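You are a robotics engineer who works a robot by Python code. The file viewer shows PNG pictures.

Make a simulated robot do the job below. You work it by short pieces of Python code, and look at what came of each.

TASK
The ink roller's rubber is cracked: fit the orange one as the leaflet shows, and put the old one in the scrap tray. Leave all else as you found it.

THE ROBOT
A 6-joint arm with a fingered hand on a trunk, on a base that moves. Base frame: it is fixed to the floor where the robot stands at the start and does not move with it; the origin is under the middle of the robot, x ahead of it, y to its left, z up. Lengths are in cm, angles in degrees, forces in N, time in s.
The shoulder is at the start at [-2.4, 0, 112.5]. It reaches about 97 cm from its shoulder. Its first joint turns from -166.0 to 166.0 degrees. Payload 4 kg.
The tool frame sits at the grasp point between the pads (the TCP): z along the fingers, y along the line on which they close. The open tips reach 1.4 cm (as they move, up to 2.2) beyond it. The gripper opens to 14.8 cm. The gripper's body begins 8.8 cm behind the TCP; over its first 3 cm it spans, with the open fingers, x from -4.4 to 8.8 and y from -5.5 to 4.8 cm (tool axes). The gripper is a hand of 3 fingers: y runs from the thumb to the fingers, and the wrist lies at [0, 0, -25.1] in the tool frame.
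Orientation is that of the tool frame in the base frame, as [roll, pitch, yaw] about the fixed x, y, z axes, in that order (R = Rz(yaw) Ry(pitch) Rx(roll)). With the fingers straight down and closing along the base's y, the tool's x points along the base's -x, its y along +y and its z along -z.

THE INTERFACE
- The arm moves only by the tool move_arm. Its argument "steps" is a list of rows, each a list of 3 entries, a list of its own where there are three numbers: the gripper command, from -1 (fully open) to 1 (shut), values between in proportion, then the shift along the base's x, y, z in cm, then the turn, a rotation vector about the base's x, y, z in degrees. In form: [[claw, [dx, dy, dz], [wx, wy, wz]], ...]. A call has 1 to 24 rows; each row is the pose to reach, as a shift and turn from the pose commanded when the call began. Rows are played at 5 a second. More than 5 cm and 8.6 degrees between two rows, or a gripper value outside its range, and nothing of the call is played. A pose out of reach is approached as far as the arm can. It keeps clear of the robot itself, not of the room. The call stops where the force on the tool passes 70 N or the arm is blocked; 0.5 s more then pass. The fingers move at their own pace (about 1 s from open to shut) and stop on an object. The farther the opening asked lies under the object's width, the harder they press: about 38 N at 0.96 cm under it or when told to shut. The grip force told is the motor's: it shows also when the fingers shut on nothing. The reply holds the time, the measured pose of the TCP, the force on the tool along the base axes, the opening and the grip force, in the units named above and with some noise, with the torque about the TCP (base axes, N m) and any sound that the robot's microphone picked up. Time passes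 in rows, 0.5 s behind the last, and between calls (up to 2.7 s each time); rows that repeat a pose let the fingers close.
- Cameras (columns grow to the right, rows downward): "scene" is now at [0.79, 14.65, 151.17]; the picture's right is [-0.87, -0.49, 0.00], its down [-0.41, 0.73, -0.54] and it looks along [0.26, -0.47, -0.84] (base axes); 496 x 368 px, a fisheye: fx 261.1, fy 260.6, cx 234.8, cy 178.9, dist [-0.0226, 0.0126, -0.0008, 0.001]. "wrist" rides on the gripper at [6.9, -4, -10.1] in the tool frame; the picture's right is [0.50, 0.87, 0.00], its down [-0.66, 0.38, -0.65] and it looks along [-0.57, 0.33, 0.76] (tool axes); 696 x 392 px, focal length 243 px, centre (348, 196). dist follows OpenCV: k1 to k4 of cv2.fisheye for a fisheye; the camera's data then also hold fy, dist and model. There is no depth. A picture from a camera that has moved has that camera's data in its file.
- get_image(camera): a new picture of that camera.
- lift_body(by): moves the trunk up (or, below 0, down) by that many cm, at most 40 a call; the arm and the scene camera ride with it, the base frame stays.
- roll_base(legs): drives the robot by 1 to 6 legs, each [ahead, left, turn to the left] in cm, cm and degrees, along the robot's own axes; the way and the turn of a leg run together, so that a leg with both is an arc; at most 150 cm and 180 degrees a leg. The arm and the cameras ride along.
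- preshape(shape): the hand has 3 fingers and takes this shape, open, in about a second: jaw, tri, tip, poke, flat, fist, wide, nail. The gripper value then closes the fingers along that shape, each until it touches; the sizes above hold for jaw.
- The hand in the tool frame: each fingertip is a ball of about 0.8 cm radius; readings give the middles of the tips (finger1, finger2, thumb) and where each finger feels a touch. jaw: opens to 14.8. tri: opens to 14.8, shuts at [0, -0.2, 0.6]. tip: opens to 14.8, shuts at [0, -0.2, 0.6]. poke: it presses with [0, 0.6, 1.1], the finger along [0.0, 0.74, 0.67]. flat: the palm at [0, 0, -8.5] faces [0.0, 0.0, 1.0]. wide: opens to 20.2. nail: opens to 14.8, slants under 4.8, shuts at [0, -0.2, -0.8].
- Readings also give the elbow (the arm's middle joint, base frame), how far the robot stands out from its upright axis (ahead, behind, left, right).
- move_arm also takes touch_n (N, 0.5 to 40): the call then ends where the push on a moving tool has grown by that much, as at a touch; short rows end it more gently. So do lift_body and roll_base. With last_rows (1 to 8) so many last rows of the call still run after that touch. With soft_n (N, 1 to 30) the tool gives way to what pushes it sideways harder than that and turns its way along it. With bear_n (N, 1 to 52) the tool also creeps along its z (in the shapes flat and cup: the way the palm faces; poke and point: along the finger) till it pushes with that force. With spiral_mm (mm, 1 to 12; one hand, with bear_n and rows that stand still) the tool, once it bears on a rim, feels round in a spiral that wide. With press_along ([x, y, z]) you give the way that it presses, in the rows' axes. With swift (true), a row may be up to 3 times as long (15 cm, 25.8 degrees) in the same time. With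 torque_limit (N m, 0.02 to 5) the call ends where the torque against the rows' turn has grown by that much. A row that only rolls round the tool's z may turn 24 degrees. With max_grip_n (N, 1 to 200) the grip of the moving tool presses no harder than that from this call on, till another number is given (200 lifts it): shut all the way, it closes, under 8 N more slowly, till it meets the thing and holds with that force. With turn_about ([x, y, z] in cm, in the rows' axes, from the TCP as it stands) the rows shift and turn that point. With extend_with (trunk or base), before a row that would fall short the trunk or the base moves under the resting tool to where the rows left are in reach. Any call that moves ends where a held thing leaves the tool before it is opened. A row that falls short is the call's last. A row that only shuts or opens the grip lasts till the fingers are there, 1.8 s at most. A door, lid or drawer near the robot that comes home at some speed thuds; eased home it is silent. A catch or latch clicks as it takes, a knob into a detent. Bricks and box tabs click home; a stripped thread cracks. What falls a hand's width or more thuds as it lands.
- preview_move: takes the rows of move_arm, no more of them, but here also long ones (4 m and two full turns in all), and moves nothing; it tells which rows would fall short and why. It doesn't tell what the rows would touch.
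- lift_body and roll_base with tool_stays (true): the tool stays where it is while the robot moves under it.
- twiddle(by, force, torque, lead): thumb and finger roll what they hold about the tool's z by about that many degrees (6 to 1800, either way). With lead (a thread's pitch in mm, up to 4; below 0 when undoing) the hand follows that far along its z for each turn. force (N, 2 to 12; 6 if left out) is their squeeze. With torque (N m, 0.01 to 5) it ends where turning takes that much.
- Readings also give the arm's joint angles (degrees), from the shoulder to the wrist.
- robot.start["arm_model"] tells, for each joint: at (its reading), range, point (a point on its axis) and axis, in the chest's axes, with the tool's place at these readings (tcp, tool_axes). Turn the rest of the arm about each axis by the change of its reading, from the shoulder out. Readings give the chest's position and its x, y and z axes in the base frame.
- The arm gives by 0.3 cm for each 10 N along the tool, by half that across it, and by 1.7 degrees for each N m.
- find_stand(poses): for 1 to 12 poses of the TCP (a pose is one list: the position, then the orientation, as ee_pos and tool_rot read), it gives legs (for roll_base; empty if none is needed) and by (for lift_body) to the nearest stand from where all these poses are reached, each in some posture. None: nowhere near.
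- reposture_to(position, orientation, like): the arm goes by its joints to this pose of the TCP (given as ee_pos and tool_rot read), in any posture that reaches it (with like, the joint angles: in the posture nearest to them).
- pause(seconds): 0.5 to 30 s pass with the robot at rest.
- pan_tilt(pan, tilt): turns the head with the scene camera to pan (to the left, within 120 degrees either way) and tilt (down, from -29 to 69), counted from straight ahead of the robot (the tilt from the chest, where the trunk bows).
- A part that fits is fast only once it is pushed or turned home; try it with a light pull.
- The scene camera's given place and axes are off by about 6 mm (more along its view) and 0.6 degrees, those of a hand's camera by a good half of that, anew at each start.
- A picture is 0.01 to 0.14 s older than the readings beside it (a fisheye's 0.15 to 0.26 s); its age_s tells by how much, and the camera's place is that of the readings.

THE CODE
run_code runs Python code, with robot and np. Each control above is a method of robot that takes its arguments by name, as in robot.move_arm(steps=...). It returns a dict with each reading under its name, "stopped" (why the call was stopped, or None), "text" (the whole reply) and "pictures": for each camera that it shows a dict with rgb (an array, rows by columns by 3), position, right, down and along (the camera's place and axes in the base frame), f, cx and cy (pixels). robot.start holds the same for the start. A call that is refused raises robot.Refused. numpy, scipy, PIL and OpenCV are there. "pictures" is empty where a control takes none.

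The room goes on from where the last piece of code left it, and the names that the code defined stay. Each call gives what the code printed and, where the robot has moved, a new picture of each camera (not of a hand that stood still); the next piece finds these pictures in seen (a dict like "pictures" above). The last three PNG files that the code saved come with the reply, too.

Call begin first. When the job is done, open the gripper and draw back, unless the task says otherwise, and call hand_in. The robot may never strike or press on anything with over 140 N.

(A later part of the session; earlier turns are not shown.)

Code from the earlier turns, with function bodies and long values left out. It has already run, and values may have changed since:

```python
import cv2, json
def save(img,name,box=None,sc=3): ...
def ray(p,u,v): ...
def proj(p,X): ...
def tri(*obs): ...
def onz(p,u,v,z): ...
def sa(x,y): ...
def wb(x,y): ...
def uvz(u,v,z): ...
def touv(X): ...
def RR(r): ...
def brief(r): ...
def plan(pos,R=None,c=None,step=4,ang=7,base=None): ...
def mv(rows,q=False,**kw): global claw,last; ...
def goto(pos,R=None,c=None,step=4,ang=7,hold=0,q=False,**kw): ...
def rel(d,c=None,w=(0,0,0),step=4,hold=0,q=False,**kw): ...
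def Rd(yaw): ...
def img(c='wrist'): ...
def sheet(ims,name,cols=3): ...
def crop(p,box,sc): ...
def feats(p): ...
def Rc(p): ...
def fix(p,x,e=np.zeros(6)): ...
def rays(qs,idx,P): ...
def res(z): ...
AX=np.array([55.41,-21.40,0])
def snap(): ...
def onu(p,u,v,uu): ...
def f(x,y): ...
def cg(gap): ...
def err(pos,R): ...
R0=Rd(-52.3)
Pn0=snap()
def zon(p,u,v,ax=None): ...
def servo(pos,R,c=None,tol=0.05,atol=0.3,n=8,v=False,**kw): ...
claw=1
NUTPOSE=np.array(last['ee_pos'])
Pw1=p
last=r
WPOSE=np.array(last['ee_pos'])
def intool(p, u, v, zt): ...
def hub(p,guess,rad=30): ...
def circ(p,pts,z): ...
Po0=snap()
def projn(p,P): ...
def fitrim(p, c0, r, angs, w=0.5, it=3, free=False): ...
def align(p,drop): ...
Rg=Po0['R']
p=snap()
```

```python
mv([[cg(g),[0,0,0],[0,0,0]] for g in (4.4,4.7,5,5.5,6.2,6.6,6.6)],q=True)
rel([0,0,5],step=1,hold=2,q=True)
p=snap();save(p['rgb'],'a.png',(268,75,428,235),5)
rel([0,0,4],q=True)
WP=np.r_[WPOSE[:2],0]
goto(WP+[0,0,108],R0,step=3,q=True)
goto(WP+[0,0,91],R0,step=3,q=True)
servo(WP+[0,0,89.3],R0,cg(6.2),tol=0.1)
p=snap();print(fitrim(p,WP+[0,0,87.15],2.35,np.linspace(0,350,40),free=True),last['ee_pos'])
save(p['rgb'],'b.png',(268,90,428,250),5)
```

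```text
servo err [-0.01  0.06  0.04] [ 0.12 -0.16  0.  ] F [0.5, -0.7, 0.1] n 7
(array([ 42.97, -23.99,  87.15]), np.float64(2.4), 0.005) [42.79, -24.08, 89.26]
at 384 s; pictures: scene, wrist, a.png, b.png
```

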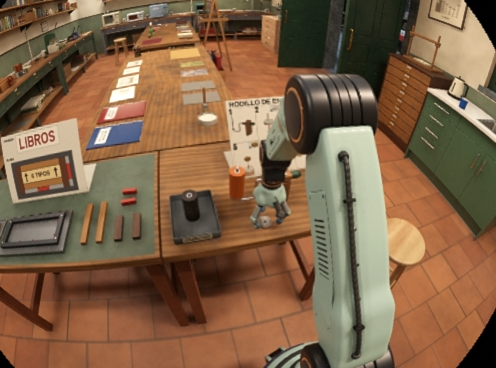

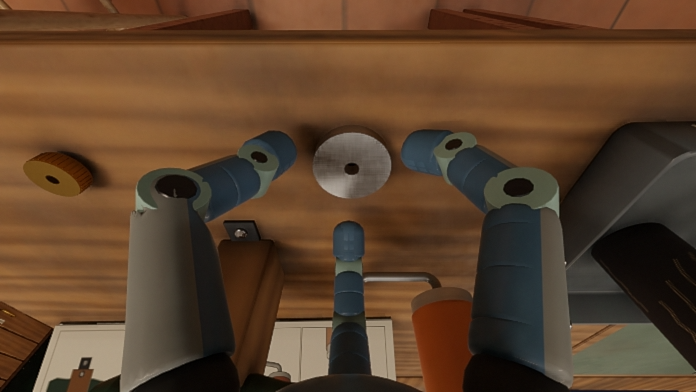

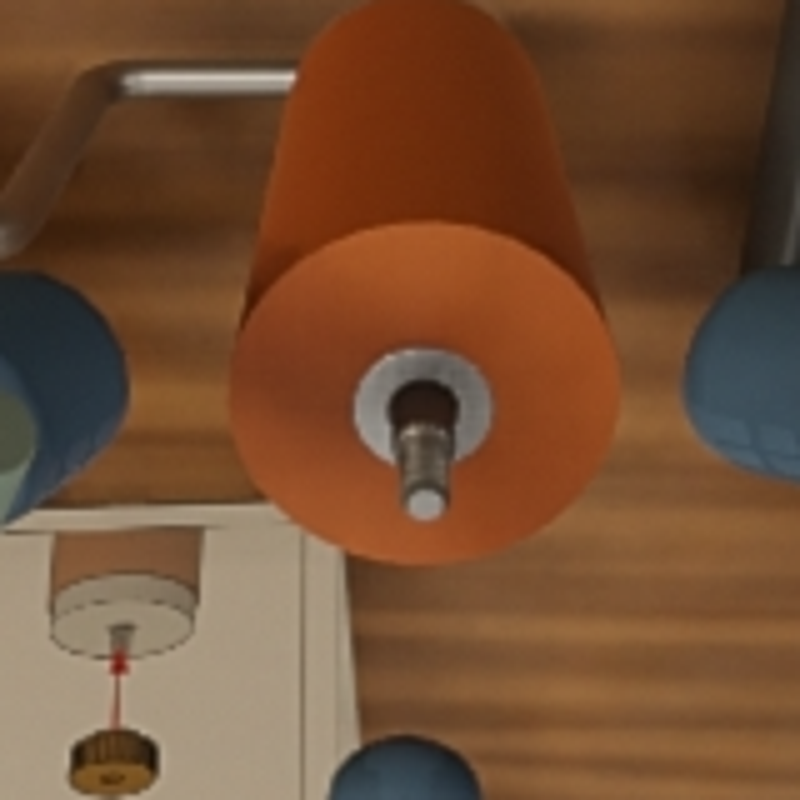

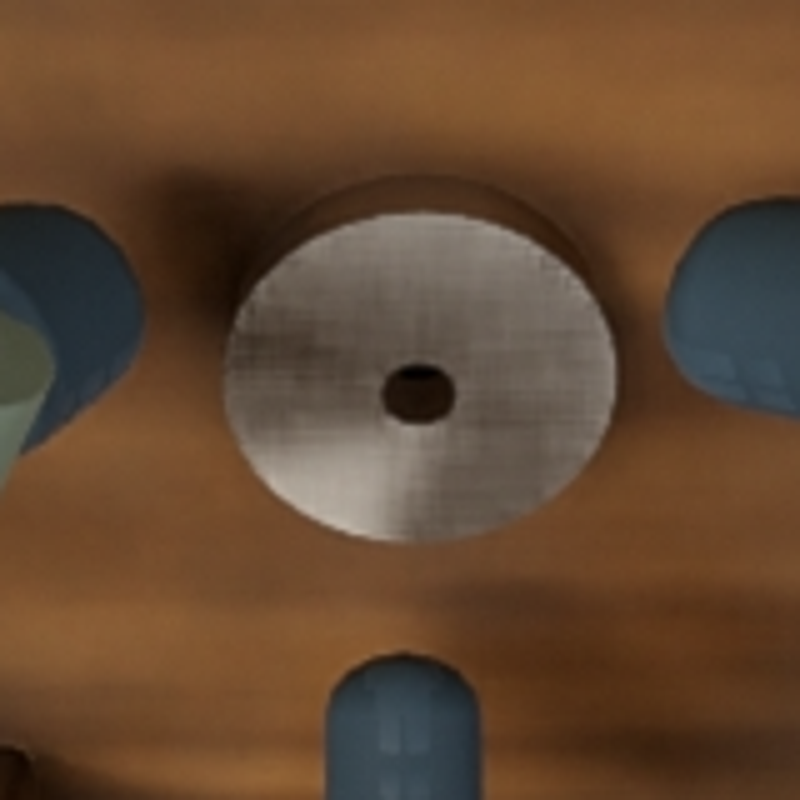

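```python
rel([0.15,0.07,-1.1],step=0.3,hold=1,q=True)
r=mv([[claw,[0,0,-0.08*i],[0,0,0]] for i in range(1,12)],touch_n=2)
p=snap();print(fitrim(p,WP+[0,0,87.15],2.38,np.linspace(0,350,40),free=True),last['ee_pos'])
```

```text
{'time': 387.8, 'ee_pos': [42.81, -24.0, 87.52], 'tool_rot': [-179.9, 0.0, 127.7], 'force': [0.6, -0.1, 2.9], 'ft_torque': [0.04, -0.05, 0.02], 'finger_gap': 6.09, 'finger_force': 0.0, 'joint angles': [28.0, 34.7, 0.0, 101.9, 5.7, 36.8, -70.1], 'stopped': "stopped in row 11: the force on the tool changed by as much as was asked; the commanded pose now lies on the row's line, as far along as the tool got"}
   > touch: [[3.32, 2.08, 1.51], [-3.22, 2.16, 1.51], -]
   > joints allow a turn about the tool's z of: [240.0, -100.0]
   > stopped in row 11: the force on the tool changed by as much as was asked; the commanded pose now lies on the row's line, as far along as the tool got
(array([ 42.92, -24.03,  87.15]), np.float64(2.39), 0.008) [42.81, -24.0, 87.52]
at 388 s; pictures: scene, wrist
```

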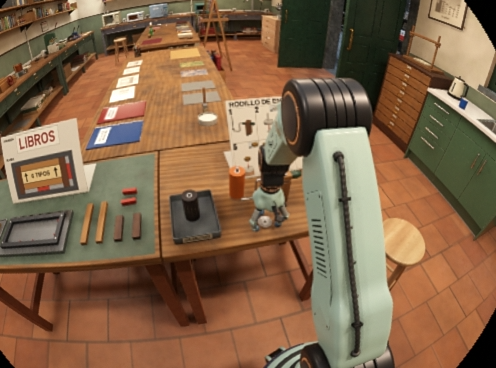

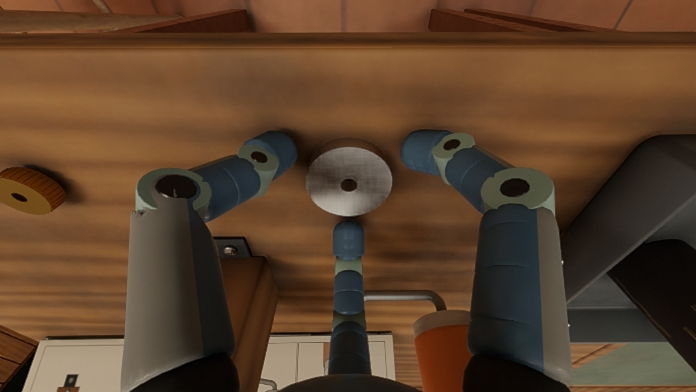

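```python
r=mv([[claw,[0,0,0.06],[0,0,0]]]*3,q=True);print(r['ee_pos'],r['mean force'])
r=mv([[1,[0,0,0],[0,0,0]]]*5,max_grip_n=7)
Pw2=snap()
rel([0,0,2],step=0.4,hold=3)
Pw3=snap()
sheet([crop(q,(268,110,428,260),5) for q in (Pw2,Pw3)],'a.png',2)
```

```text
[42.83, -24.05, 87.55] [-0.35, -0.02, 0.52]
{'time': 390.8, 'ee_pos': [42.84, -24.05, 87.53], 'tool_rot': [-179.8, 0.0, 127.7], 'force': [-0.3, 0.5, -0.3], 'ft_torque': [0.03, 0.0, 0.02], 'finger_gap': 4.09, 'finger_force': 7.0, 'joint angles': [28.1, 34.7, 0.0, 101.9, 5.6, 36.8, -70.1], 'stopped': None}
   > mean force: [-0.09, 0.02, 0.18]
   > touch: [[2.05, 1.11, 0.59], [-1.92, 1.18, 0.61], [0.15, -2.23, 0.63]]
   > joints allow a turn about the tool's z of: [240.0, -100.0]
{'time': 392.5, 'ee_pos': [42.99, -24.12, 89.52], 'tool_rot': [-179.8, 0.0, 127.7], 'force': [1.1, 0.5, -0.3], 'ft_torque': [0.01, 0.0, 0.0], 'finger_gap': 4.09, 'finger_force': 6.9, 'joint angles': [28.2, 32.7, 0.0, 101.6, 5.4, 39.2, -69.9], 'stopped': None}
   > mean force: [-0.38, 0.07, -0.34]
   > touch: [[2.06, 1.11, 0.62], [-1.94, 1.19, 0.57], [0.08, -2.2, 0.62]]
   > joints allow a turn about the tool's z of: [240.0, -100.0]
at 393 s; pictures: scene, wrist, a.png
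```

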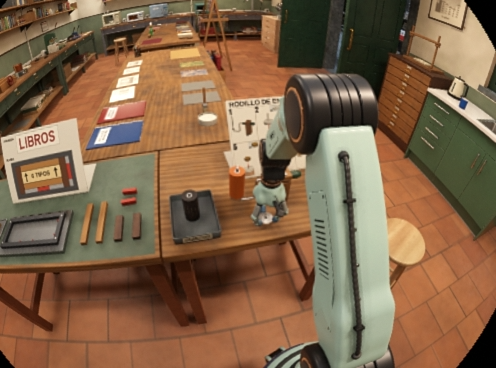

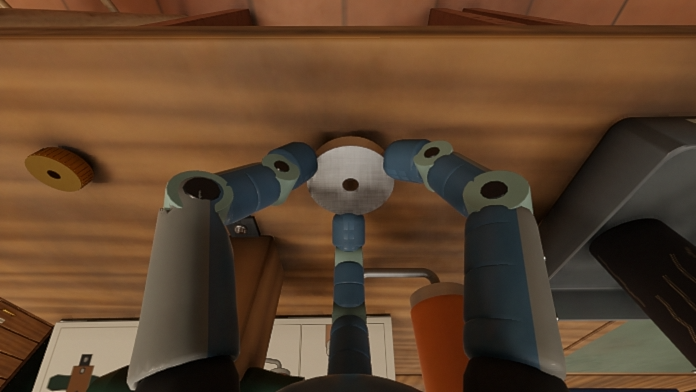

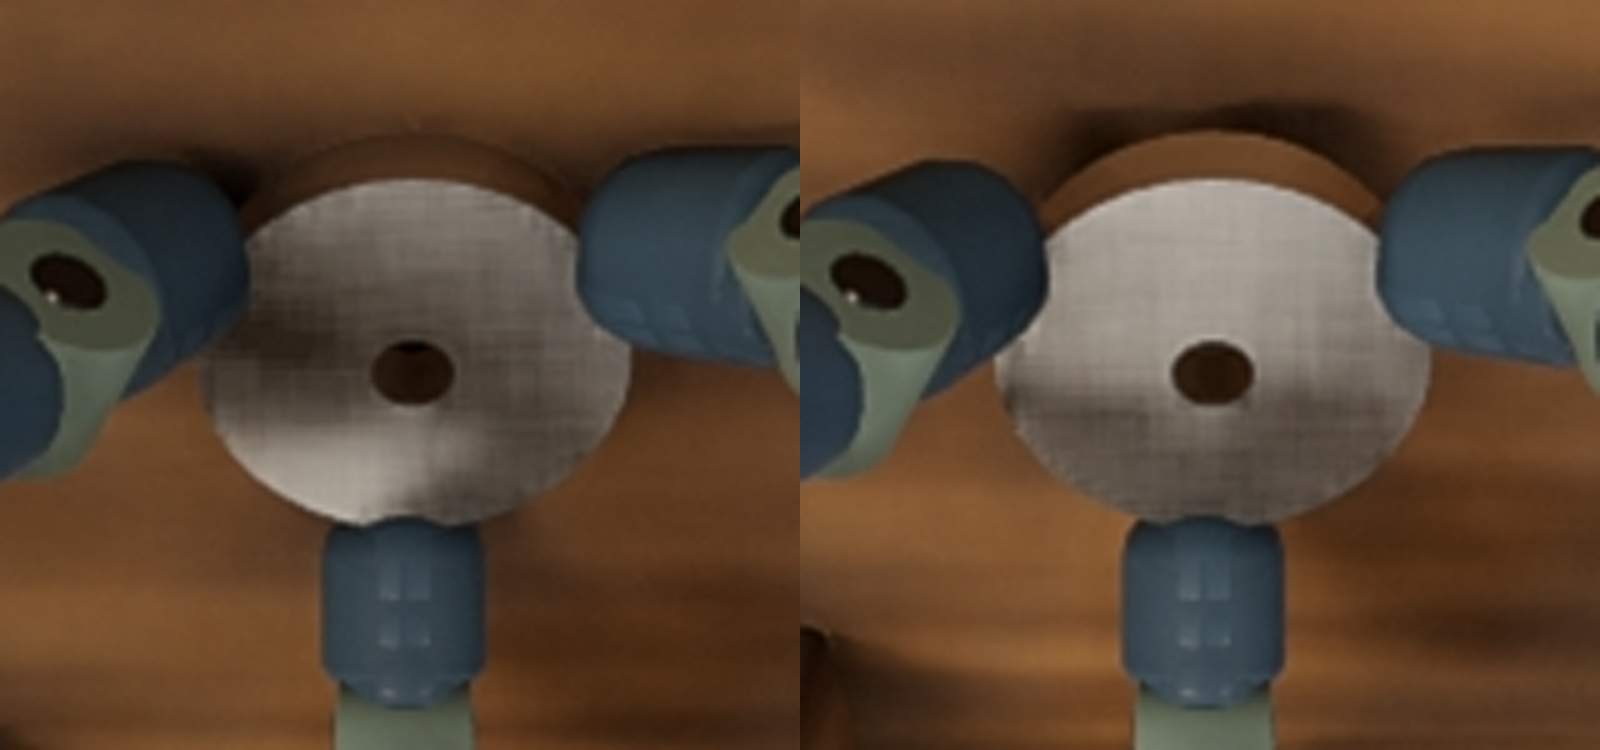

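```python
goto(WP+[0,0,108.5],R0,step=2.5,q=True)
goto(AX+[0,0,108.5],R0,step=2.5,q=True)
goto(AX+[0,0,105.5],R0,step=0.6,hold=3,touch_n=3)
def alignw(p,top=0.45):
    a=fitrim(p,AX+[0,0,101.05],2.5,np.linspace(-60,60,30),w=0.4)
    b=fitrim(p,p['ee']-[0,0,top],2.38,np.r_[np.linspace(-30,30,14),np.linspace(95,155,12),np.linspace(-155,-95,12)],w=0.35,free=True)
    d=a[0]-b[0];d[2]=0;print(a,b,'offset',d,touv(d));return d
p=snap();alignw(p);alignw(Pw1,0.28)
save(p['rgb'],'a.png',(268,75,428,235),6)
```

```text
{'time': 398.2, 'ee_pos': [55.43, -21.39, 105.65], 'tool_rot': [-179.9, 0.3, 127.8], 'force': [0.5, -0.1, -0.2], 'ft_torque': [0.01, -0.02, -0.02], 'finger_gap': 4.07, 'finger_force': 7.3, 'joint angles': [21.1, 34.5, 0.0, 66.7, 2.7, 71.6, -59.6], 'stopped': None}
   > mean force: [0.5, -0.26, -0.87]
   > touch: [[2.0, 1.01, 0.54], [-1.92, 1.16, 0.59], [0.04, -2.2, 0.62]]
   > joints allow a turn about the tool's z of: [230.0, -110.0]
(array([ 55.6 , -21.41, 101.05]), 2.5, 0.007) (array([ 55.75, -21.33, 105.2 ]), np.float64(2.41), 0.005) offset [-0.15 -0.08  0.  ] [-0.11 -0.13  0.  ]
(array([ 55.32, -21.45, 101.05]), 2.5, 0.006) (array([ 55.34, -21.47, 106.67]), np.float64(2.36), 0.006) offset [-0.02  0.02  0.  ] [-0.03  0.01  0.  ]
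at 398 s; pictures: scene, wrist, a.png
```

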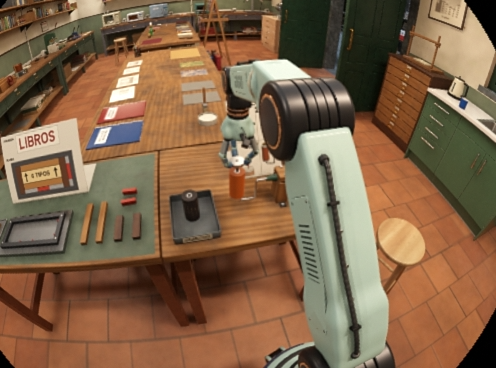

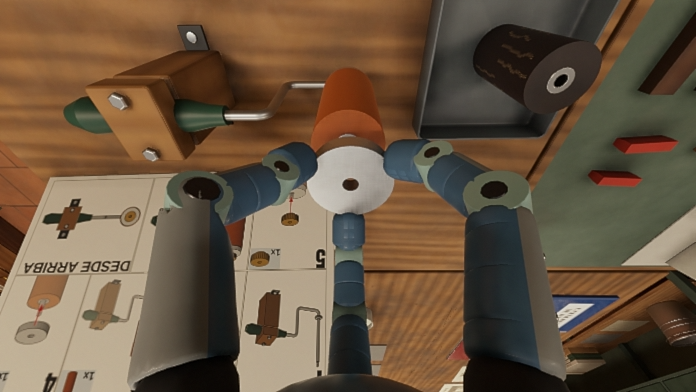

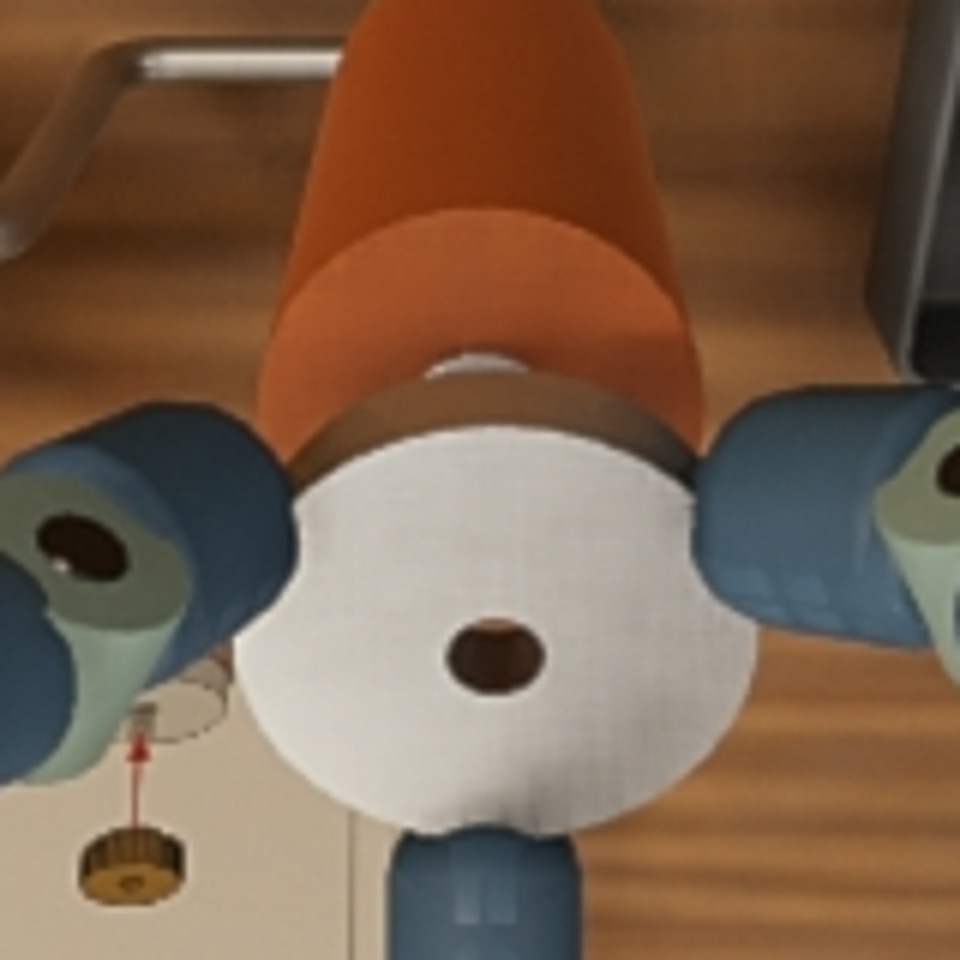

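```python
for i in range(7):
    d=alignw(p,0.33)
    if np.abs(d).max()<0.06 and i>0:break
    d[2]=105.15-last['ee_pos'][2]
    mv([[1,(d*0.7).tolist(),[0,0,0]]]*3,q=True);p=snap()
print(last['ee_pos'])
r=mv([[1,[0,0,-0.12*i],[0,0,0]] for i in range(1,15)]+[[1,[0,0,-1.68],[0,0,0]]]*2,touch_n=2.5)
p=snap();save(p['rgb'],'a.png',(268,100,428,260),6)
```

```text
(array([ 55.6 , -21.41, 101.05]), 2.5, 0.007) (array([ 55.66, -21.3 , 105.32]), np.float64(2.39), 0.005) offset [-0.06 -0.11  0.  ] [-0.01 -0.12  0.  ]
(array([ 55.46, -21.4 , 101.05]), 2.5, 0.006) (array([ 55.42, -21.4 , 105.01]), np.float64(2.38), 0.005) offset [0.04 0.   0.  ] [0.04 0.02 0.  ]
[55.46, -21.5, 105.34]
{'time': 402.3, 'ee_pos': [55.39, -21.58, 103.67], 'tool_rot': [-179.9, 0.3, 127.8], 'force': [-0.1, -0.7, -0.6], 'ft_torque': [0.01, 0.03, 0.0], 'finger_gap': 4.07, 'finger_force': 7.5, 'joint angles': [21.2, 35.2, 0.0, 69.0, 2.7, 68.6, -59.8], 'stopped': None}
   > mean force: [0.32, 0.17, -0.37]
   > touch: [[2.04, 1.12, 0.64], [-1.85, 1.18, 0.59], [0.1, -2.21, 0.59]]
   > joints allow a turn about the tool's z of: [230.0, -110.0]
at 402 s; pictures: scene, wrist, a.png
```

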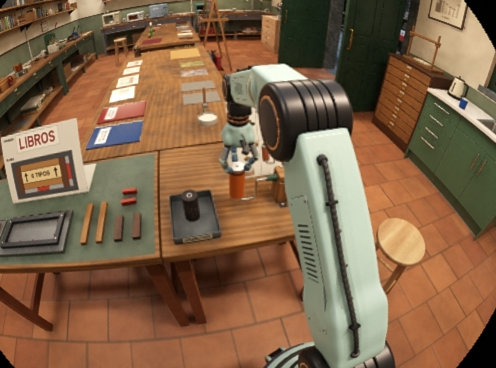

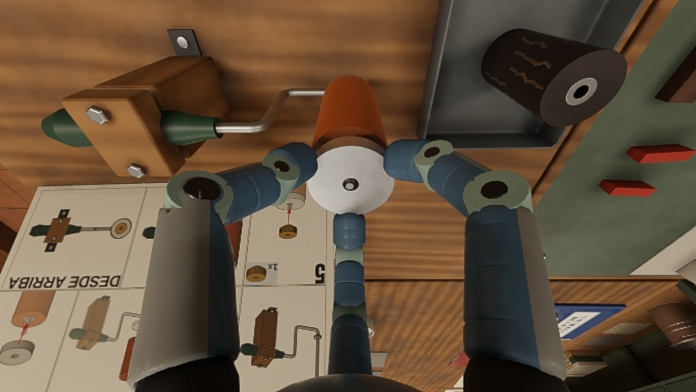

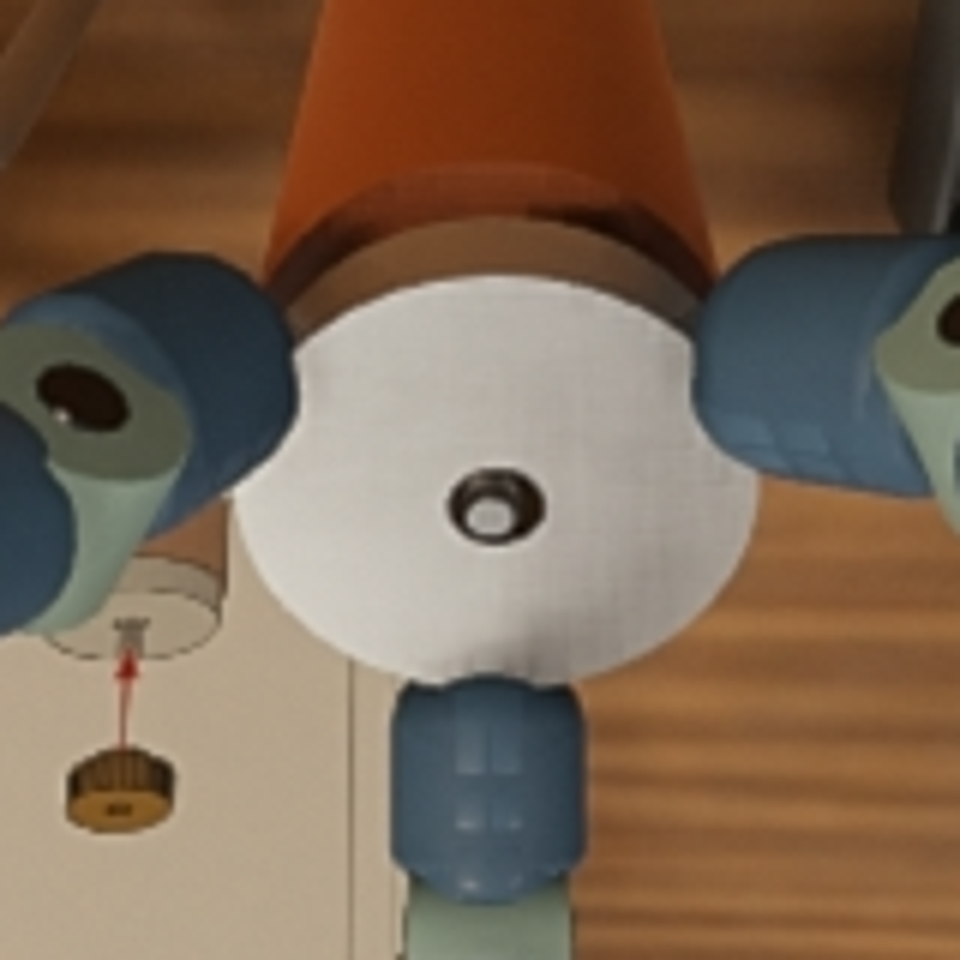

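```python
r=mv([[1,[0,0,-0.1*i],[0,0,0]] for i in range(1,18)],touch_n=3)
p=snap();save(p['rgb'],'a.png',(268,100,428,260),6)
```

```text
{'time': 405.9, 'ee_pos': [55.31, -21.41, 102.47], 'tool_rot': [-179.9, 0.3, 127.8], 'force': [0.8, -0.7, 1.2], 'ft_torque': [0.01, 0.0, -0.01], 'finger_gap': 4.17, 'finger_force': 6.9, 'joint angles': [21.1, 35.8, 0.0, 69.9, 2.7, 67.2, -59.7], 'stopped': "stopped in row 16: the force on the tool changed by as much as was asked; the commanded pose now lies on the row's line, as far along as the tool got"}
   > touch: [[2.05, 1.14, 0.49], [-1.91, 1.16, 0.5], [0.1, -2.14, 0.52]]
   > joints allow a turn about the tool's z of: [230.0, -110.0]
   > stopped in row 16: the force on the tool changed by as much as was asked; the commanded pose now lies on the row's line, as far along as the tool got
at 406 s; pictures: scene, wrist, a.png
```

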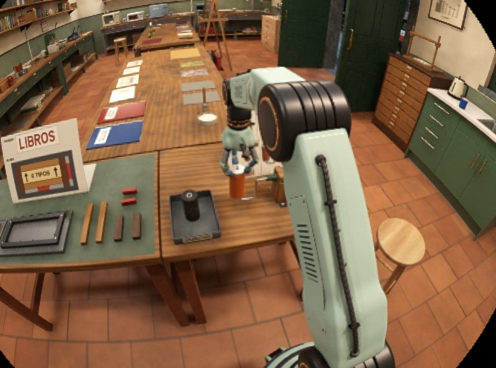

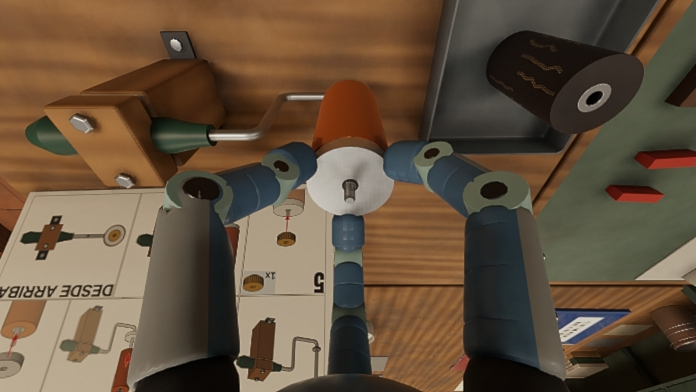

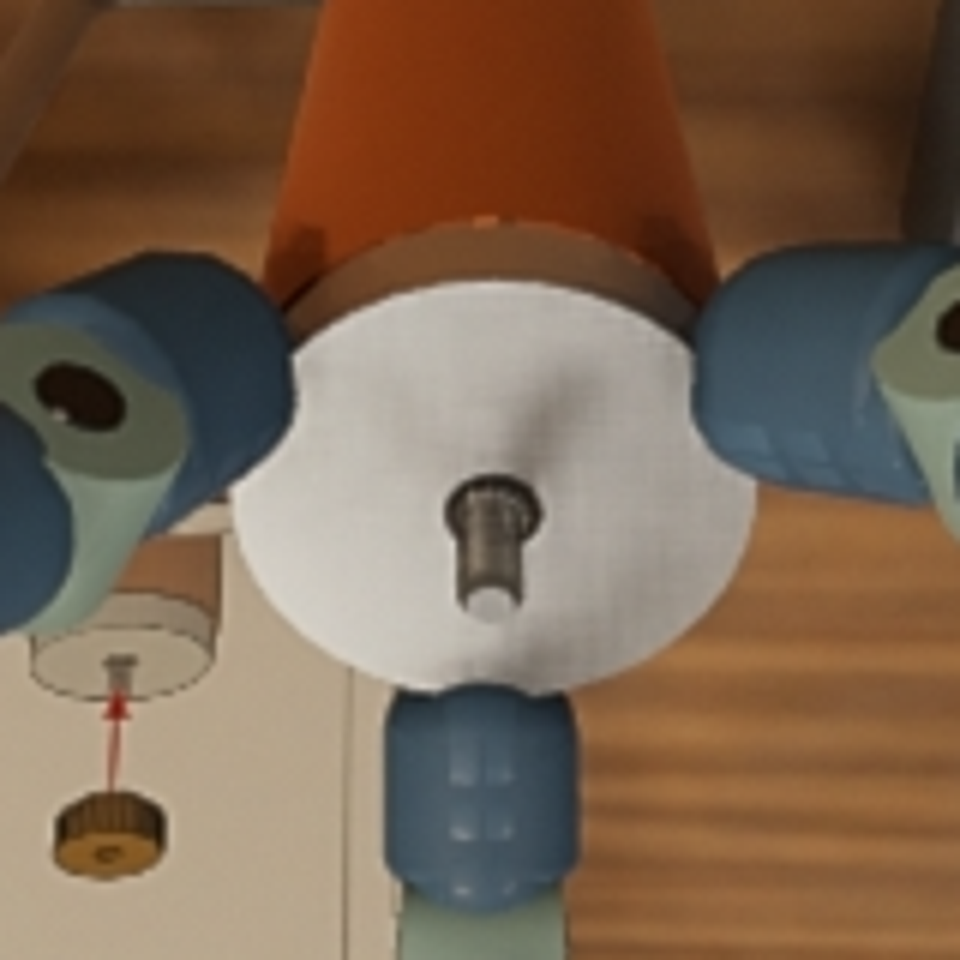

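```python
mv([[cg(g),[0,0,0],[0,0,0]] for g in (4.3,4.6,5,5.5,6.2,6.2)],q=True)
rel([0,0,3.2],step=0.8,hold=3,q=True)
Pst=snap();save(Pst['rgb'],'a.png',(298,105,398,205),9)
print(fitrim(Pst,AX+[0,0,102.1],2.38,np.linspace(0,350,40),free=True),fitrim(Pst,AX+[0,0,101.05],2.5,np.linspace(-60,60,30),w=0.2),last['ee_pos'])
rel([0,0,3],q=True)
NP=np.r_[NUTPOSE[:2],0]
goto(uvz(52,-8,108),R0,cg(4.2),step=3,q=True)
goto(NP+[0,0,106],R0,step=3,q=True)
goto(NP+[0,0,92],R0,step=3,q=True)
servo(NP+[0,0,89.8],R0,tol=0.1)
p=snap();print(fitrim(p,NP+[0,0,87.55],1.33,np.r_[np.linspace(70,290,30)],w=0.4,free=True),last['ee_pos'])
save(p['rgb'],'b.png',(268,90,428,250),5)
```

```text
(array([ 55.36, -21.47, 102.1 ]), np.float64(2.38), 0.005) (array([ 55.49, -21.51, 101.05]), 2.5, 0.034) [55.52, -21.38, 105.57]
servo err [0.04 0.02 0.08] [0.24 0.18 0.1 ] F [-0.1, 0.3, 0.1] n 5
(array([ 36.53, -40.85,  87.55]), np.float64(1.34), 0.007) [36.32, -40.68, 89.72]
at 418 s; pictures: scene, wrist, a.png, b.png
```

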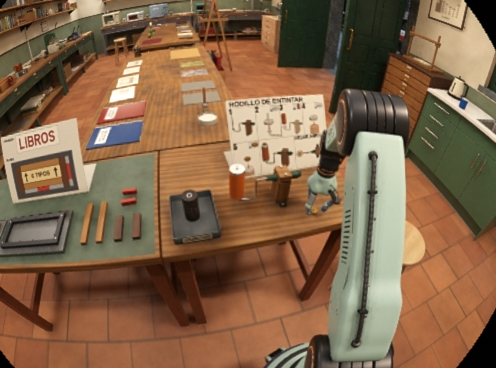

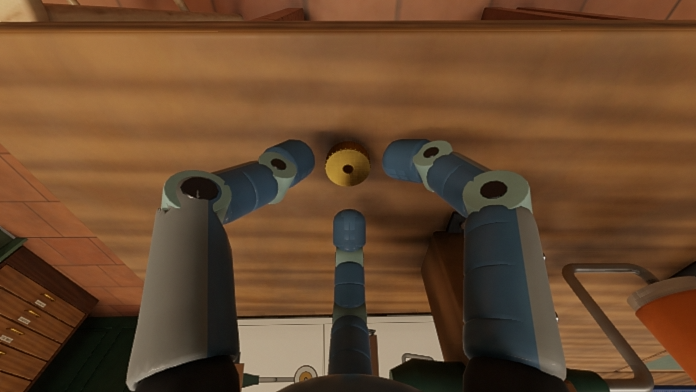

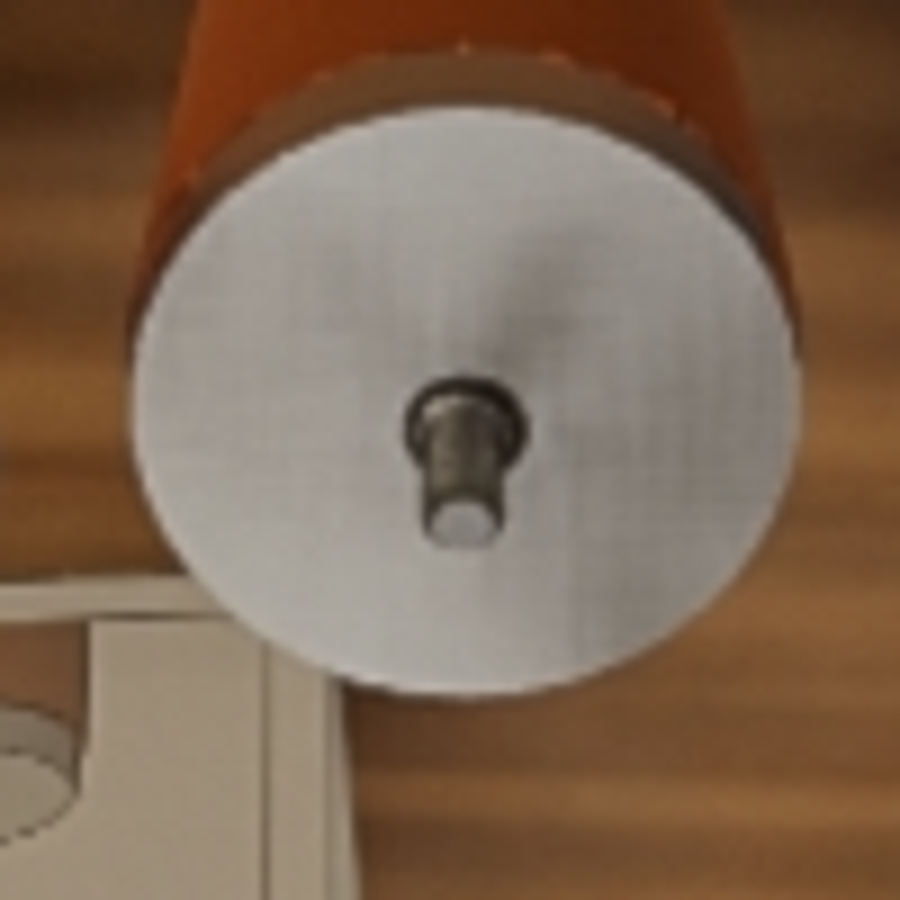

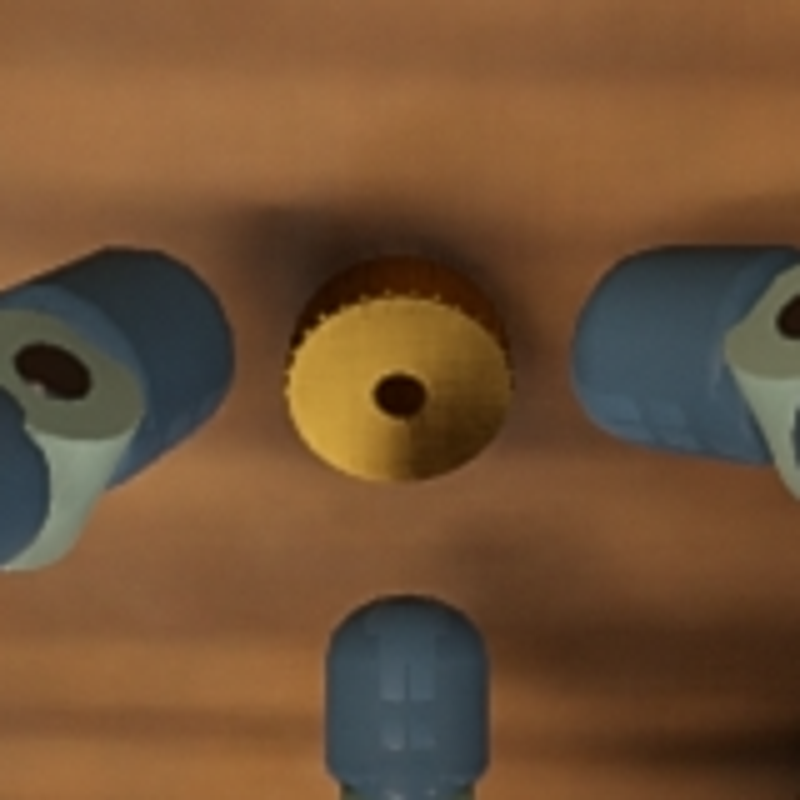

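```python
print('stud',onz(Pst,298+463/9,105+522/9,103.3),onz(Pst,298+463/9,105+522/9,103.2))
rel([0.12,-0.1,87.85-last['ee_pos'][2]],step=0.3,hold=2,q=True,touch_n=3)
for i in range(6):
    p=snap();X=fitrim(p,NP+[0.1,-0.1,87.55],1.33,np.r_[np.linspace(70,290,30)],w=0.4,free=True)
    d=X[0]-last['ee_pos'];d[2]=87.78-last['ee_pos'][2];print(X,d.round(2),last['tool_rot'],last['force'])
    if np.abs(d[:2]).max()<0.09 and abs(d[2])<0.1:break
    mv([[claw,(d*0.6).tolist(),[0,0,0]]]*3,q=True)
save(p['rgb'],'a.png',(268,100,428,260),6)
```

```text
stud [ 55.34 -21.49 103.3 ] [ 55.4  -21.51 103.2 ]
(array([ 36.64, -40.8 ,  87.55]), np.float64(1.36), 0.006) [ 0.21 -0.04  0.01] [180.0, 0.3, 127.6] [0.2, 0.0, -0.4]
(array([ 36.48, -40.8 ,  87.55]), np.float64(1.35), 0.003) [-0.16 -0.04 -0.04] [180.0, 0.3, 127.6] [0.3, 0.7, -0.5]
(array([ 36.62, -40.95,  87.55]), np.float64(1.37), 0.006) [ 0.05 -0.21 -0.01] [180.0, 0.3, 127.6] [-0.8, 0.0, 0.3]
(array([ 36.64, -40.9 ,  87.55]), np.float64(1.37), 0.005) [ 0.21 -0.06  0.14] [180.0, 0.3, 127.6] [0.1, -1.1, 0.6]
(array([ 36.62, -40.81,  87.55]), np.float64(1.37), 0.005) [-0.08  0.05  0.  ] [180.0, 0.3, 127.6] [0.6, -0.4, 0.5]
at 423 s; pictures: scene, wrist, a.png
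```

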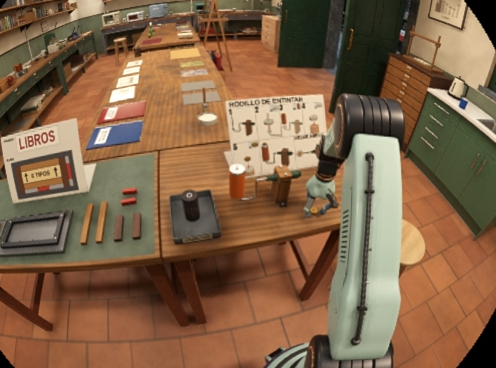

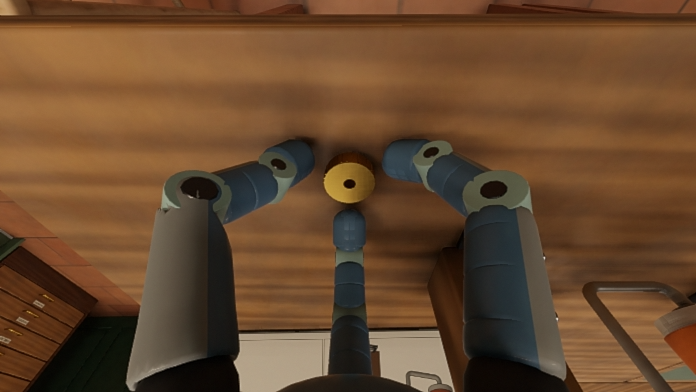

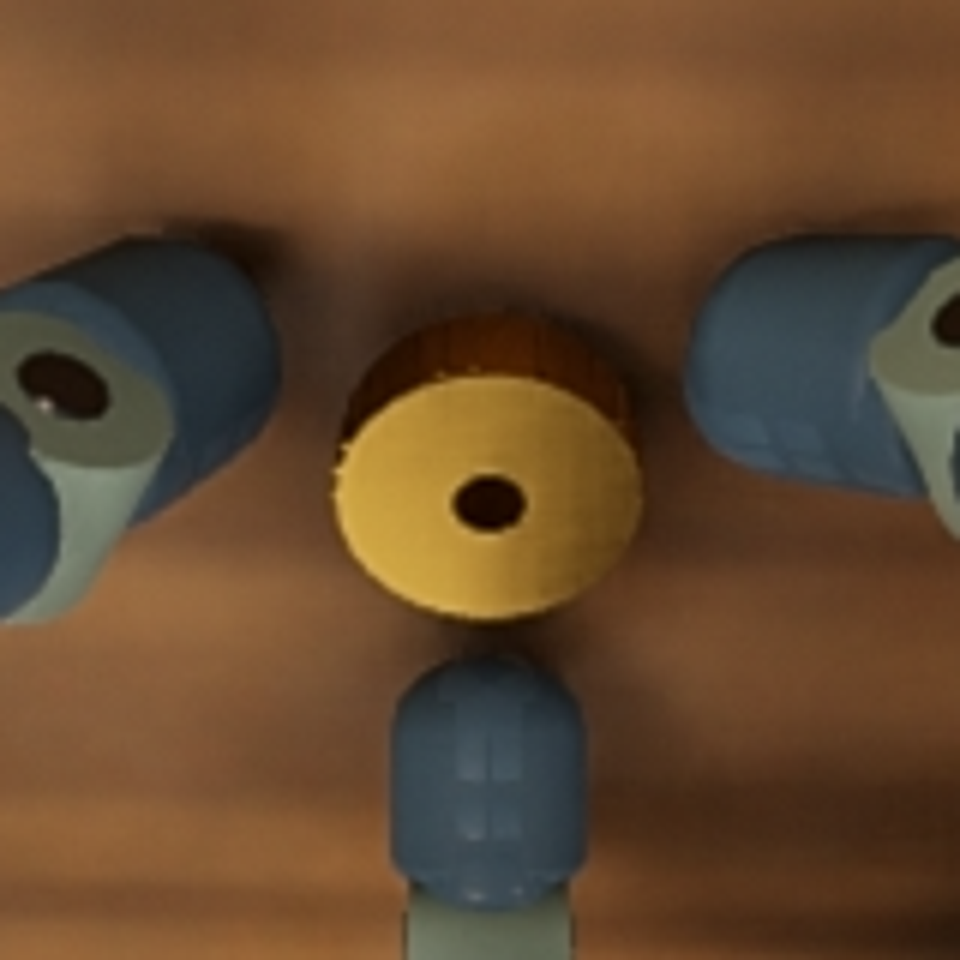

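```python
def holepx(p,g=(349,186),rad=13):
    x0,y0=int(g[0]-rad),int(g[1]-rad);c=cv2.resize(p['rgb'][y0:y0+2*rad,x0:x0+2*rad,0].astype(np.float32),None,fx=4,fy=4)
    t=(np.percentile(c,70)+np.percentile(c,3))/2
    n,l,st,ce=cv2.connectedComponentsWithStats((c<t).astype(np.uint8))
    k=min([k for k in range(1,n) if st[k,4]>500],key=lambda k:np.linalg.norm(ce[k]-rad*4))
    return np.array([x0,y0])+(ce[k]+.5)/4
for i in range(6):
    h=holepx(p);X=onz(p,*h,87.58);d=X-last['ee_pos'];d[2]=87.78-last['ee_pos'][2];print(h.round(1),d.round(2))
    if np.abs(d[:2]).max()<0.09 and abs(d[2])<0.1:break
    mv([[claw,(d*0.5).tolist(),[0,0,0]]]*3,q=True);p=snap()
r=mv([[cg(3.3),[0,0,0],[0,0,0]]]*2+[[1,[0,0,0],[0,0,0]]]*5,max_grip_n=7)
Pn2=snap()
rel([0,0,2],step=0.4,hold=3)
Pn3=snap();print(holepx(Pn2),holepx(Pn3))
sheet([crop(q,(288,125,408,245),6) for q in (Pn2,Pn3)],'a.png',2)
```

```text
[349.8 184. ] [-0.1   0.08  0.  ]
[350.1 183.9] [-0.1   0.11  0.  ]
[349.5 186.1] [ 0.04  0.01 -0.02]
{'time': 427.3, 'ee_pos': [36.59, -40.8, 87.78], 'tool_rot': [180.0, 0.3, 127.6], 'force': [0.0, -0.7, 0.0], 'ft_torque': [-0.05, 0.02, 0.0], 'finger_gap': 2.04, 'finger_force': 5.3, 'joint angles': [46.6, 41.6, 0.0, 89.9, 8.1, 43.3, -90.0], 'stopped': None}
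   > mean force: [-0.2, -0.03, 0.07]
   > touch: [[1.13, 0.95, 0.63], [-1.07, 0.67, 0.54], [-0.07, -1.16, 0.55]]
   > joints allow a turn about the tool's z of: [260.0, -80.0]
{'time': 429.0, 'ee_pos': [36.77, -40.74, 89.87], 'tool_rot': [180.0, 0.3, 127.6], 'force': [-0.2, 0.2, -0.8], 'ft_torque': [0.03, -0.02, -0.02], 'finger_gap': 2.04, 'finger_force': 4.5, 'joint angles': [46.7, 39.5, 0.0, 89.8, 7.8, 45.4, -89.6], 'stopped': None}
   > mean force: [-0.05, 0.26, -0.88]
   > touch: [[1.07, 0.92, 0.61], [-1.14, 0.67, 0.63], [-0.11, -1.17, 0.62]]
   > joints allow a turn about the tool's z of: [260.0, -80.0]
[350.2736437 189.0047654] [350.24581784 188.96942379]
at 429 s; pictures: scene, wrist, a.png
```

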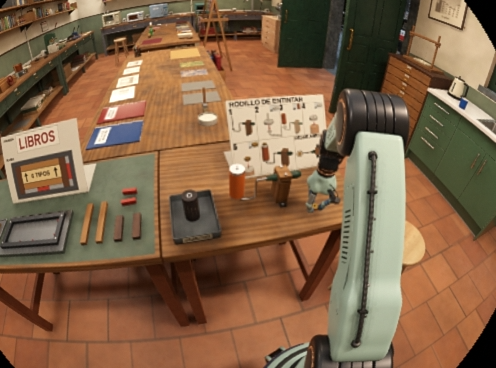

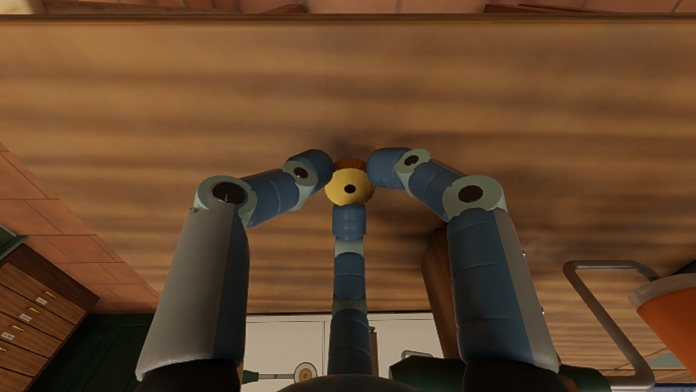

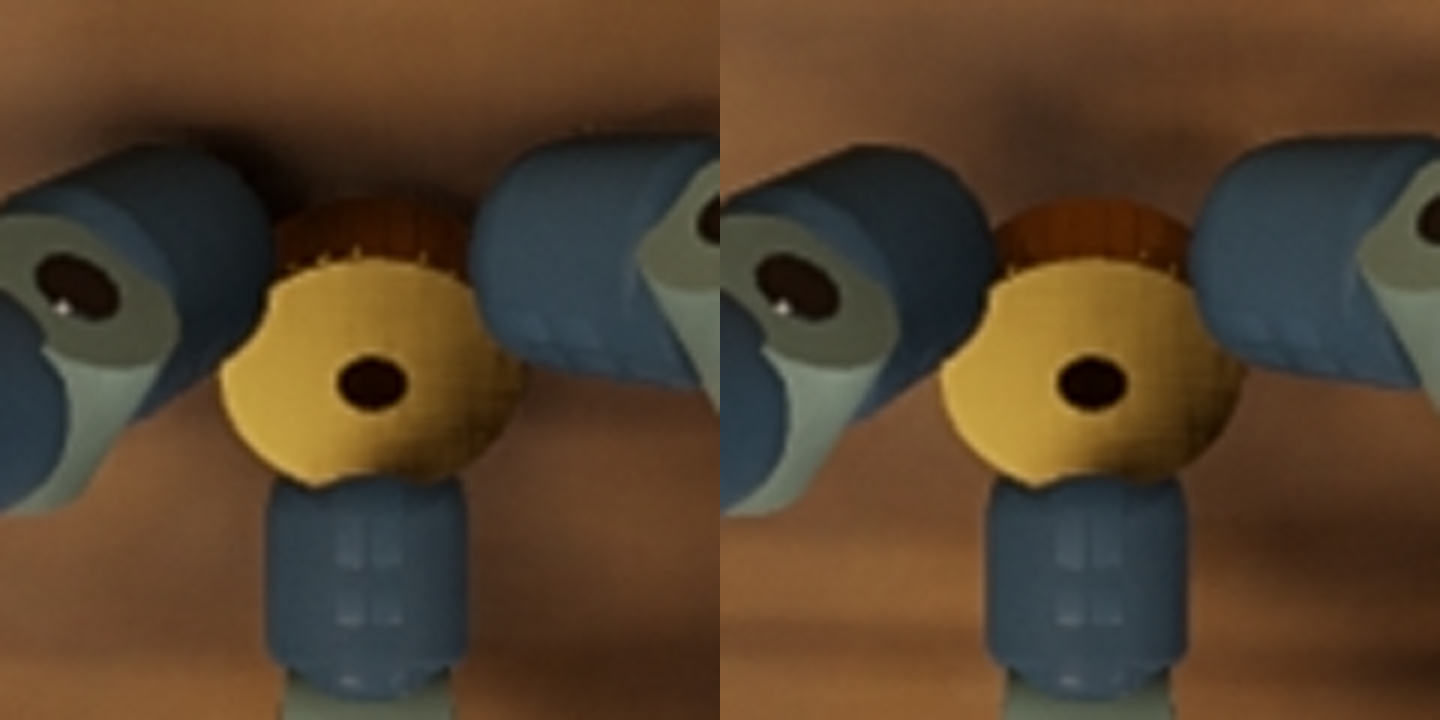

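```python
goto(NP+[0,0,108],R0,step=2.5,q=True)
goto(AX+[0,0,108.5],R0,step=2.5,q=True)
goto(AX+[0,0,105.6],R0,step=0.6,hold=3,touch_n=3)
def alignn(p,top=0.1):
    a=fitrim(p,AX+[0,0,102.1],2.38,np.r_[np.linspace(-55,55,30)],w=0.35)
    b=onz(p,*holepx(p),p['ee'][2]-top)
    d=a[0]-b;d[2]=0;print(a,b,'offset',d,touv(d),p['ee']);return d
p=snap();alignn(p);alignn(Pn0,0.1)
save(p['rgb'],'a.png',(288,105,408,225),7)
```

```text
{'time': 435.6, 'ee_pos': [55.37, -21.7, 105.74], 'tool_rot': [179.8, -0.2, 127.6], 'force': [-0.6, 0.6, 0.1], 'ft_torque': [0.03, -0.03, -0.01], 'finger_gap': 2.05, 'finger_force': 4.5, 'joint angles': [21.7, 34.8, 0.0, 66.2, 3.2, 72.1, -60.2], 'stopped': None}
   > mean force: [-0.43, 0.16, -0.48]
   > touch: [[1.04, 0.92, 0.63], [-1.19, 0.72, 0.56], [-0.13, -1.21, 0.62]]
   > joints allow a turn about the tool's z of: [230.0, -110.0]
(array([ 55.41, -21.36, 102.1 ]), 2.38, 0.001) [ 55.55 -21.64 105.64] offset [-0.14  0.28  0.  ] [-0.24  0.21  0.  ] [ 55.37 -21.7  105.74]
(array([ 55.38, -21.43, 102.1 ]), 2.38, 0.006) [ 55.41 -21.44 103.61] offset [-0.03  0.01  0.  ] [-0.03 -0.    0.  ] [ 55.4  -21.43 103.71]
at 436 s; pictures: scene, wrist, a.png
```

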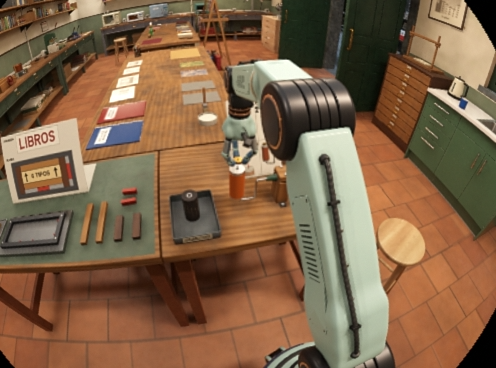

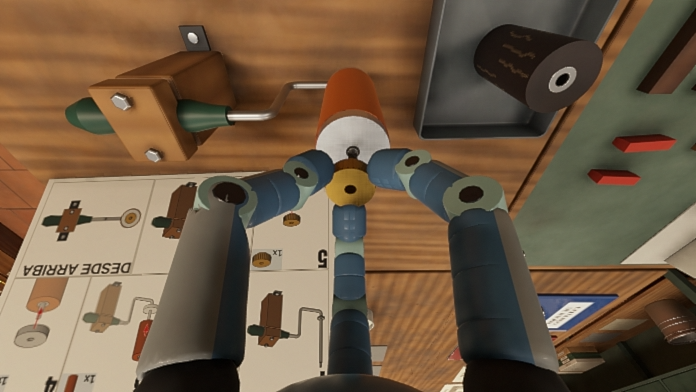

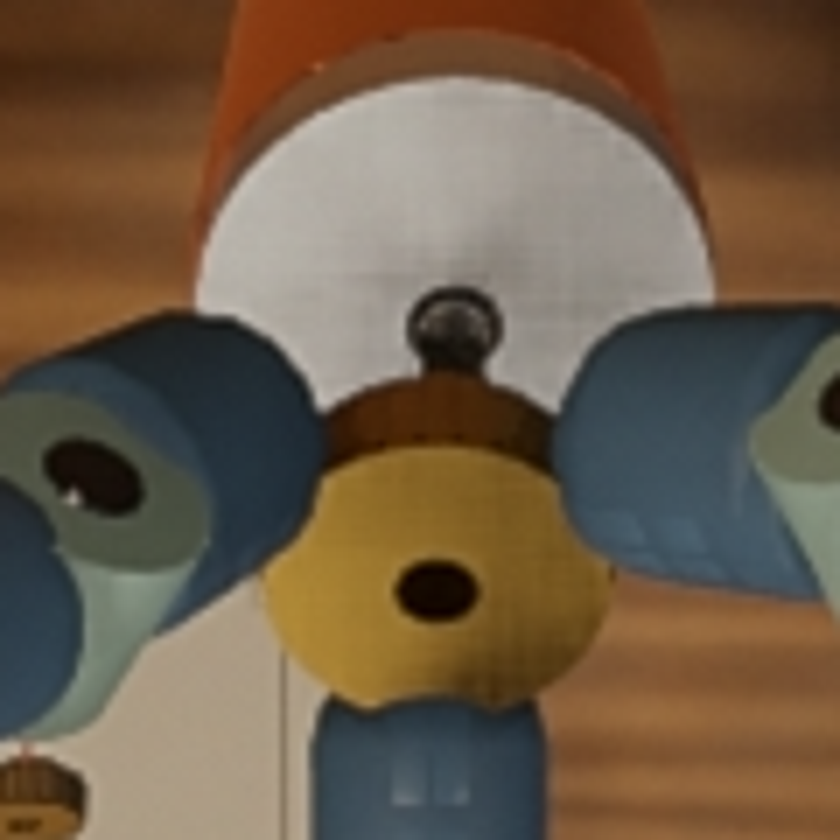

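```python
for i in range(10):
    d=alignn(p)+[0.01,-0.01,0]
    if np.abs(d).max()<0.055 and i>0:break
    d[2]=105.2-last['ee_pos'][2]
    w=(Pn2['R']*RR(last).inv()).as_rotvec(degrees=True) if i==0 else np.zeros(3)
    mv([[1,(d*0.6).tolist(),(w*0.6).tolist()]]*3,q=True);p=snap()
print(last['ee_pos'],last['tool_rot'])
r=mv([[1,[0,0,-0.07*i],[0,0,0]] for i in range(1,22)],touch_n=2.5)
p=snap();alignn(p);save(p['rgb'],'a.png',(288,115,408,235),7)
```

```text
(array([ 55.41, -21.36, 102.1 ]), 2.38, 0.001) [ 55.55 -21.64 105.64] offset [-0.14  0.28  0.  ] [-0.24  0.21  0.  ] [ 55.37 -21.7  105.74]
(array([ 55.46, -21.35, 102.1 ]), 2.38, 0.001) [ 55.68 -21.47 105.21] offset [-0.22  0.12  0.  ] [-0.25  0.03  0.  ] [ 55.45 -21.53 105.31]
(array([ 55.27, -21.32, 102.1 ]), 2.38, 0.001) [ 55.24 -21.41 105.3 ] offset [0.03 0.09 0.  ] [-0.01  0.09  0.  ] [ 55.39 -21.56 105.4 ]
(array([ 55.48, -21.41, 102.1 ]), 2.38, 0.001) [ 55.53 -21.41 105.15] offset [-0.05  0.    0.  ] [-0.05 -0.02  0.  ] [ 55.34 -21.6  105.25]
[55.34, -21.6, 105.25] [-179.9, 0.4, 127.6]
{'time': 441.1, 'ee_pos': [55.17, -21.31, 104.18], 'tool_rot': [-179.8, 0.4, 127.6], 'force': [-0.8, 0.1, -1.9], 'ft_torque': [0.01, 0.02, -0.02], 'finger_gap': 2.08, 'finger_force': 4.3, 'joint angles': [21.1, 34.6, 0.0, 69.0, 2.6, 69.1, -59.6], 'stopped': "stopped in row 14: the force on the tool changed by as much as was asked; the commanded pose now lies on the row's line, as far along as the tool got"}
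   > touch: [[1.03, 0.81, 0.6], [-1.16, 0.65, 0.56], [-0.09, -1.22, 0.58]]
   > joints allow a turn about the tool's z of: [230.0, -110.0]
   > stopped in row 14: the force on the tool changed by as much as was asked; the commanded pose now lies on the row's line, as far along as the tool got
(array([ 55.56, -21.44, 102.1 ]), 2.38, 0.002) [ 55.53 -21.45 104.08] offset [0.03 0.01 0.  ] [0.02 0.02 0.  ] [ 55.17 -21.31 104.18]
at 441 s; pictures: scene, wrist, a.png
```

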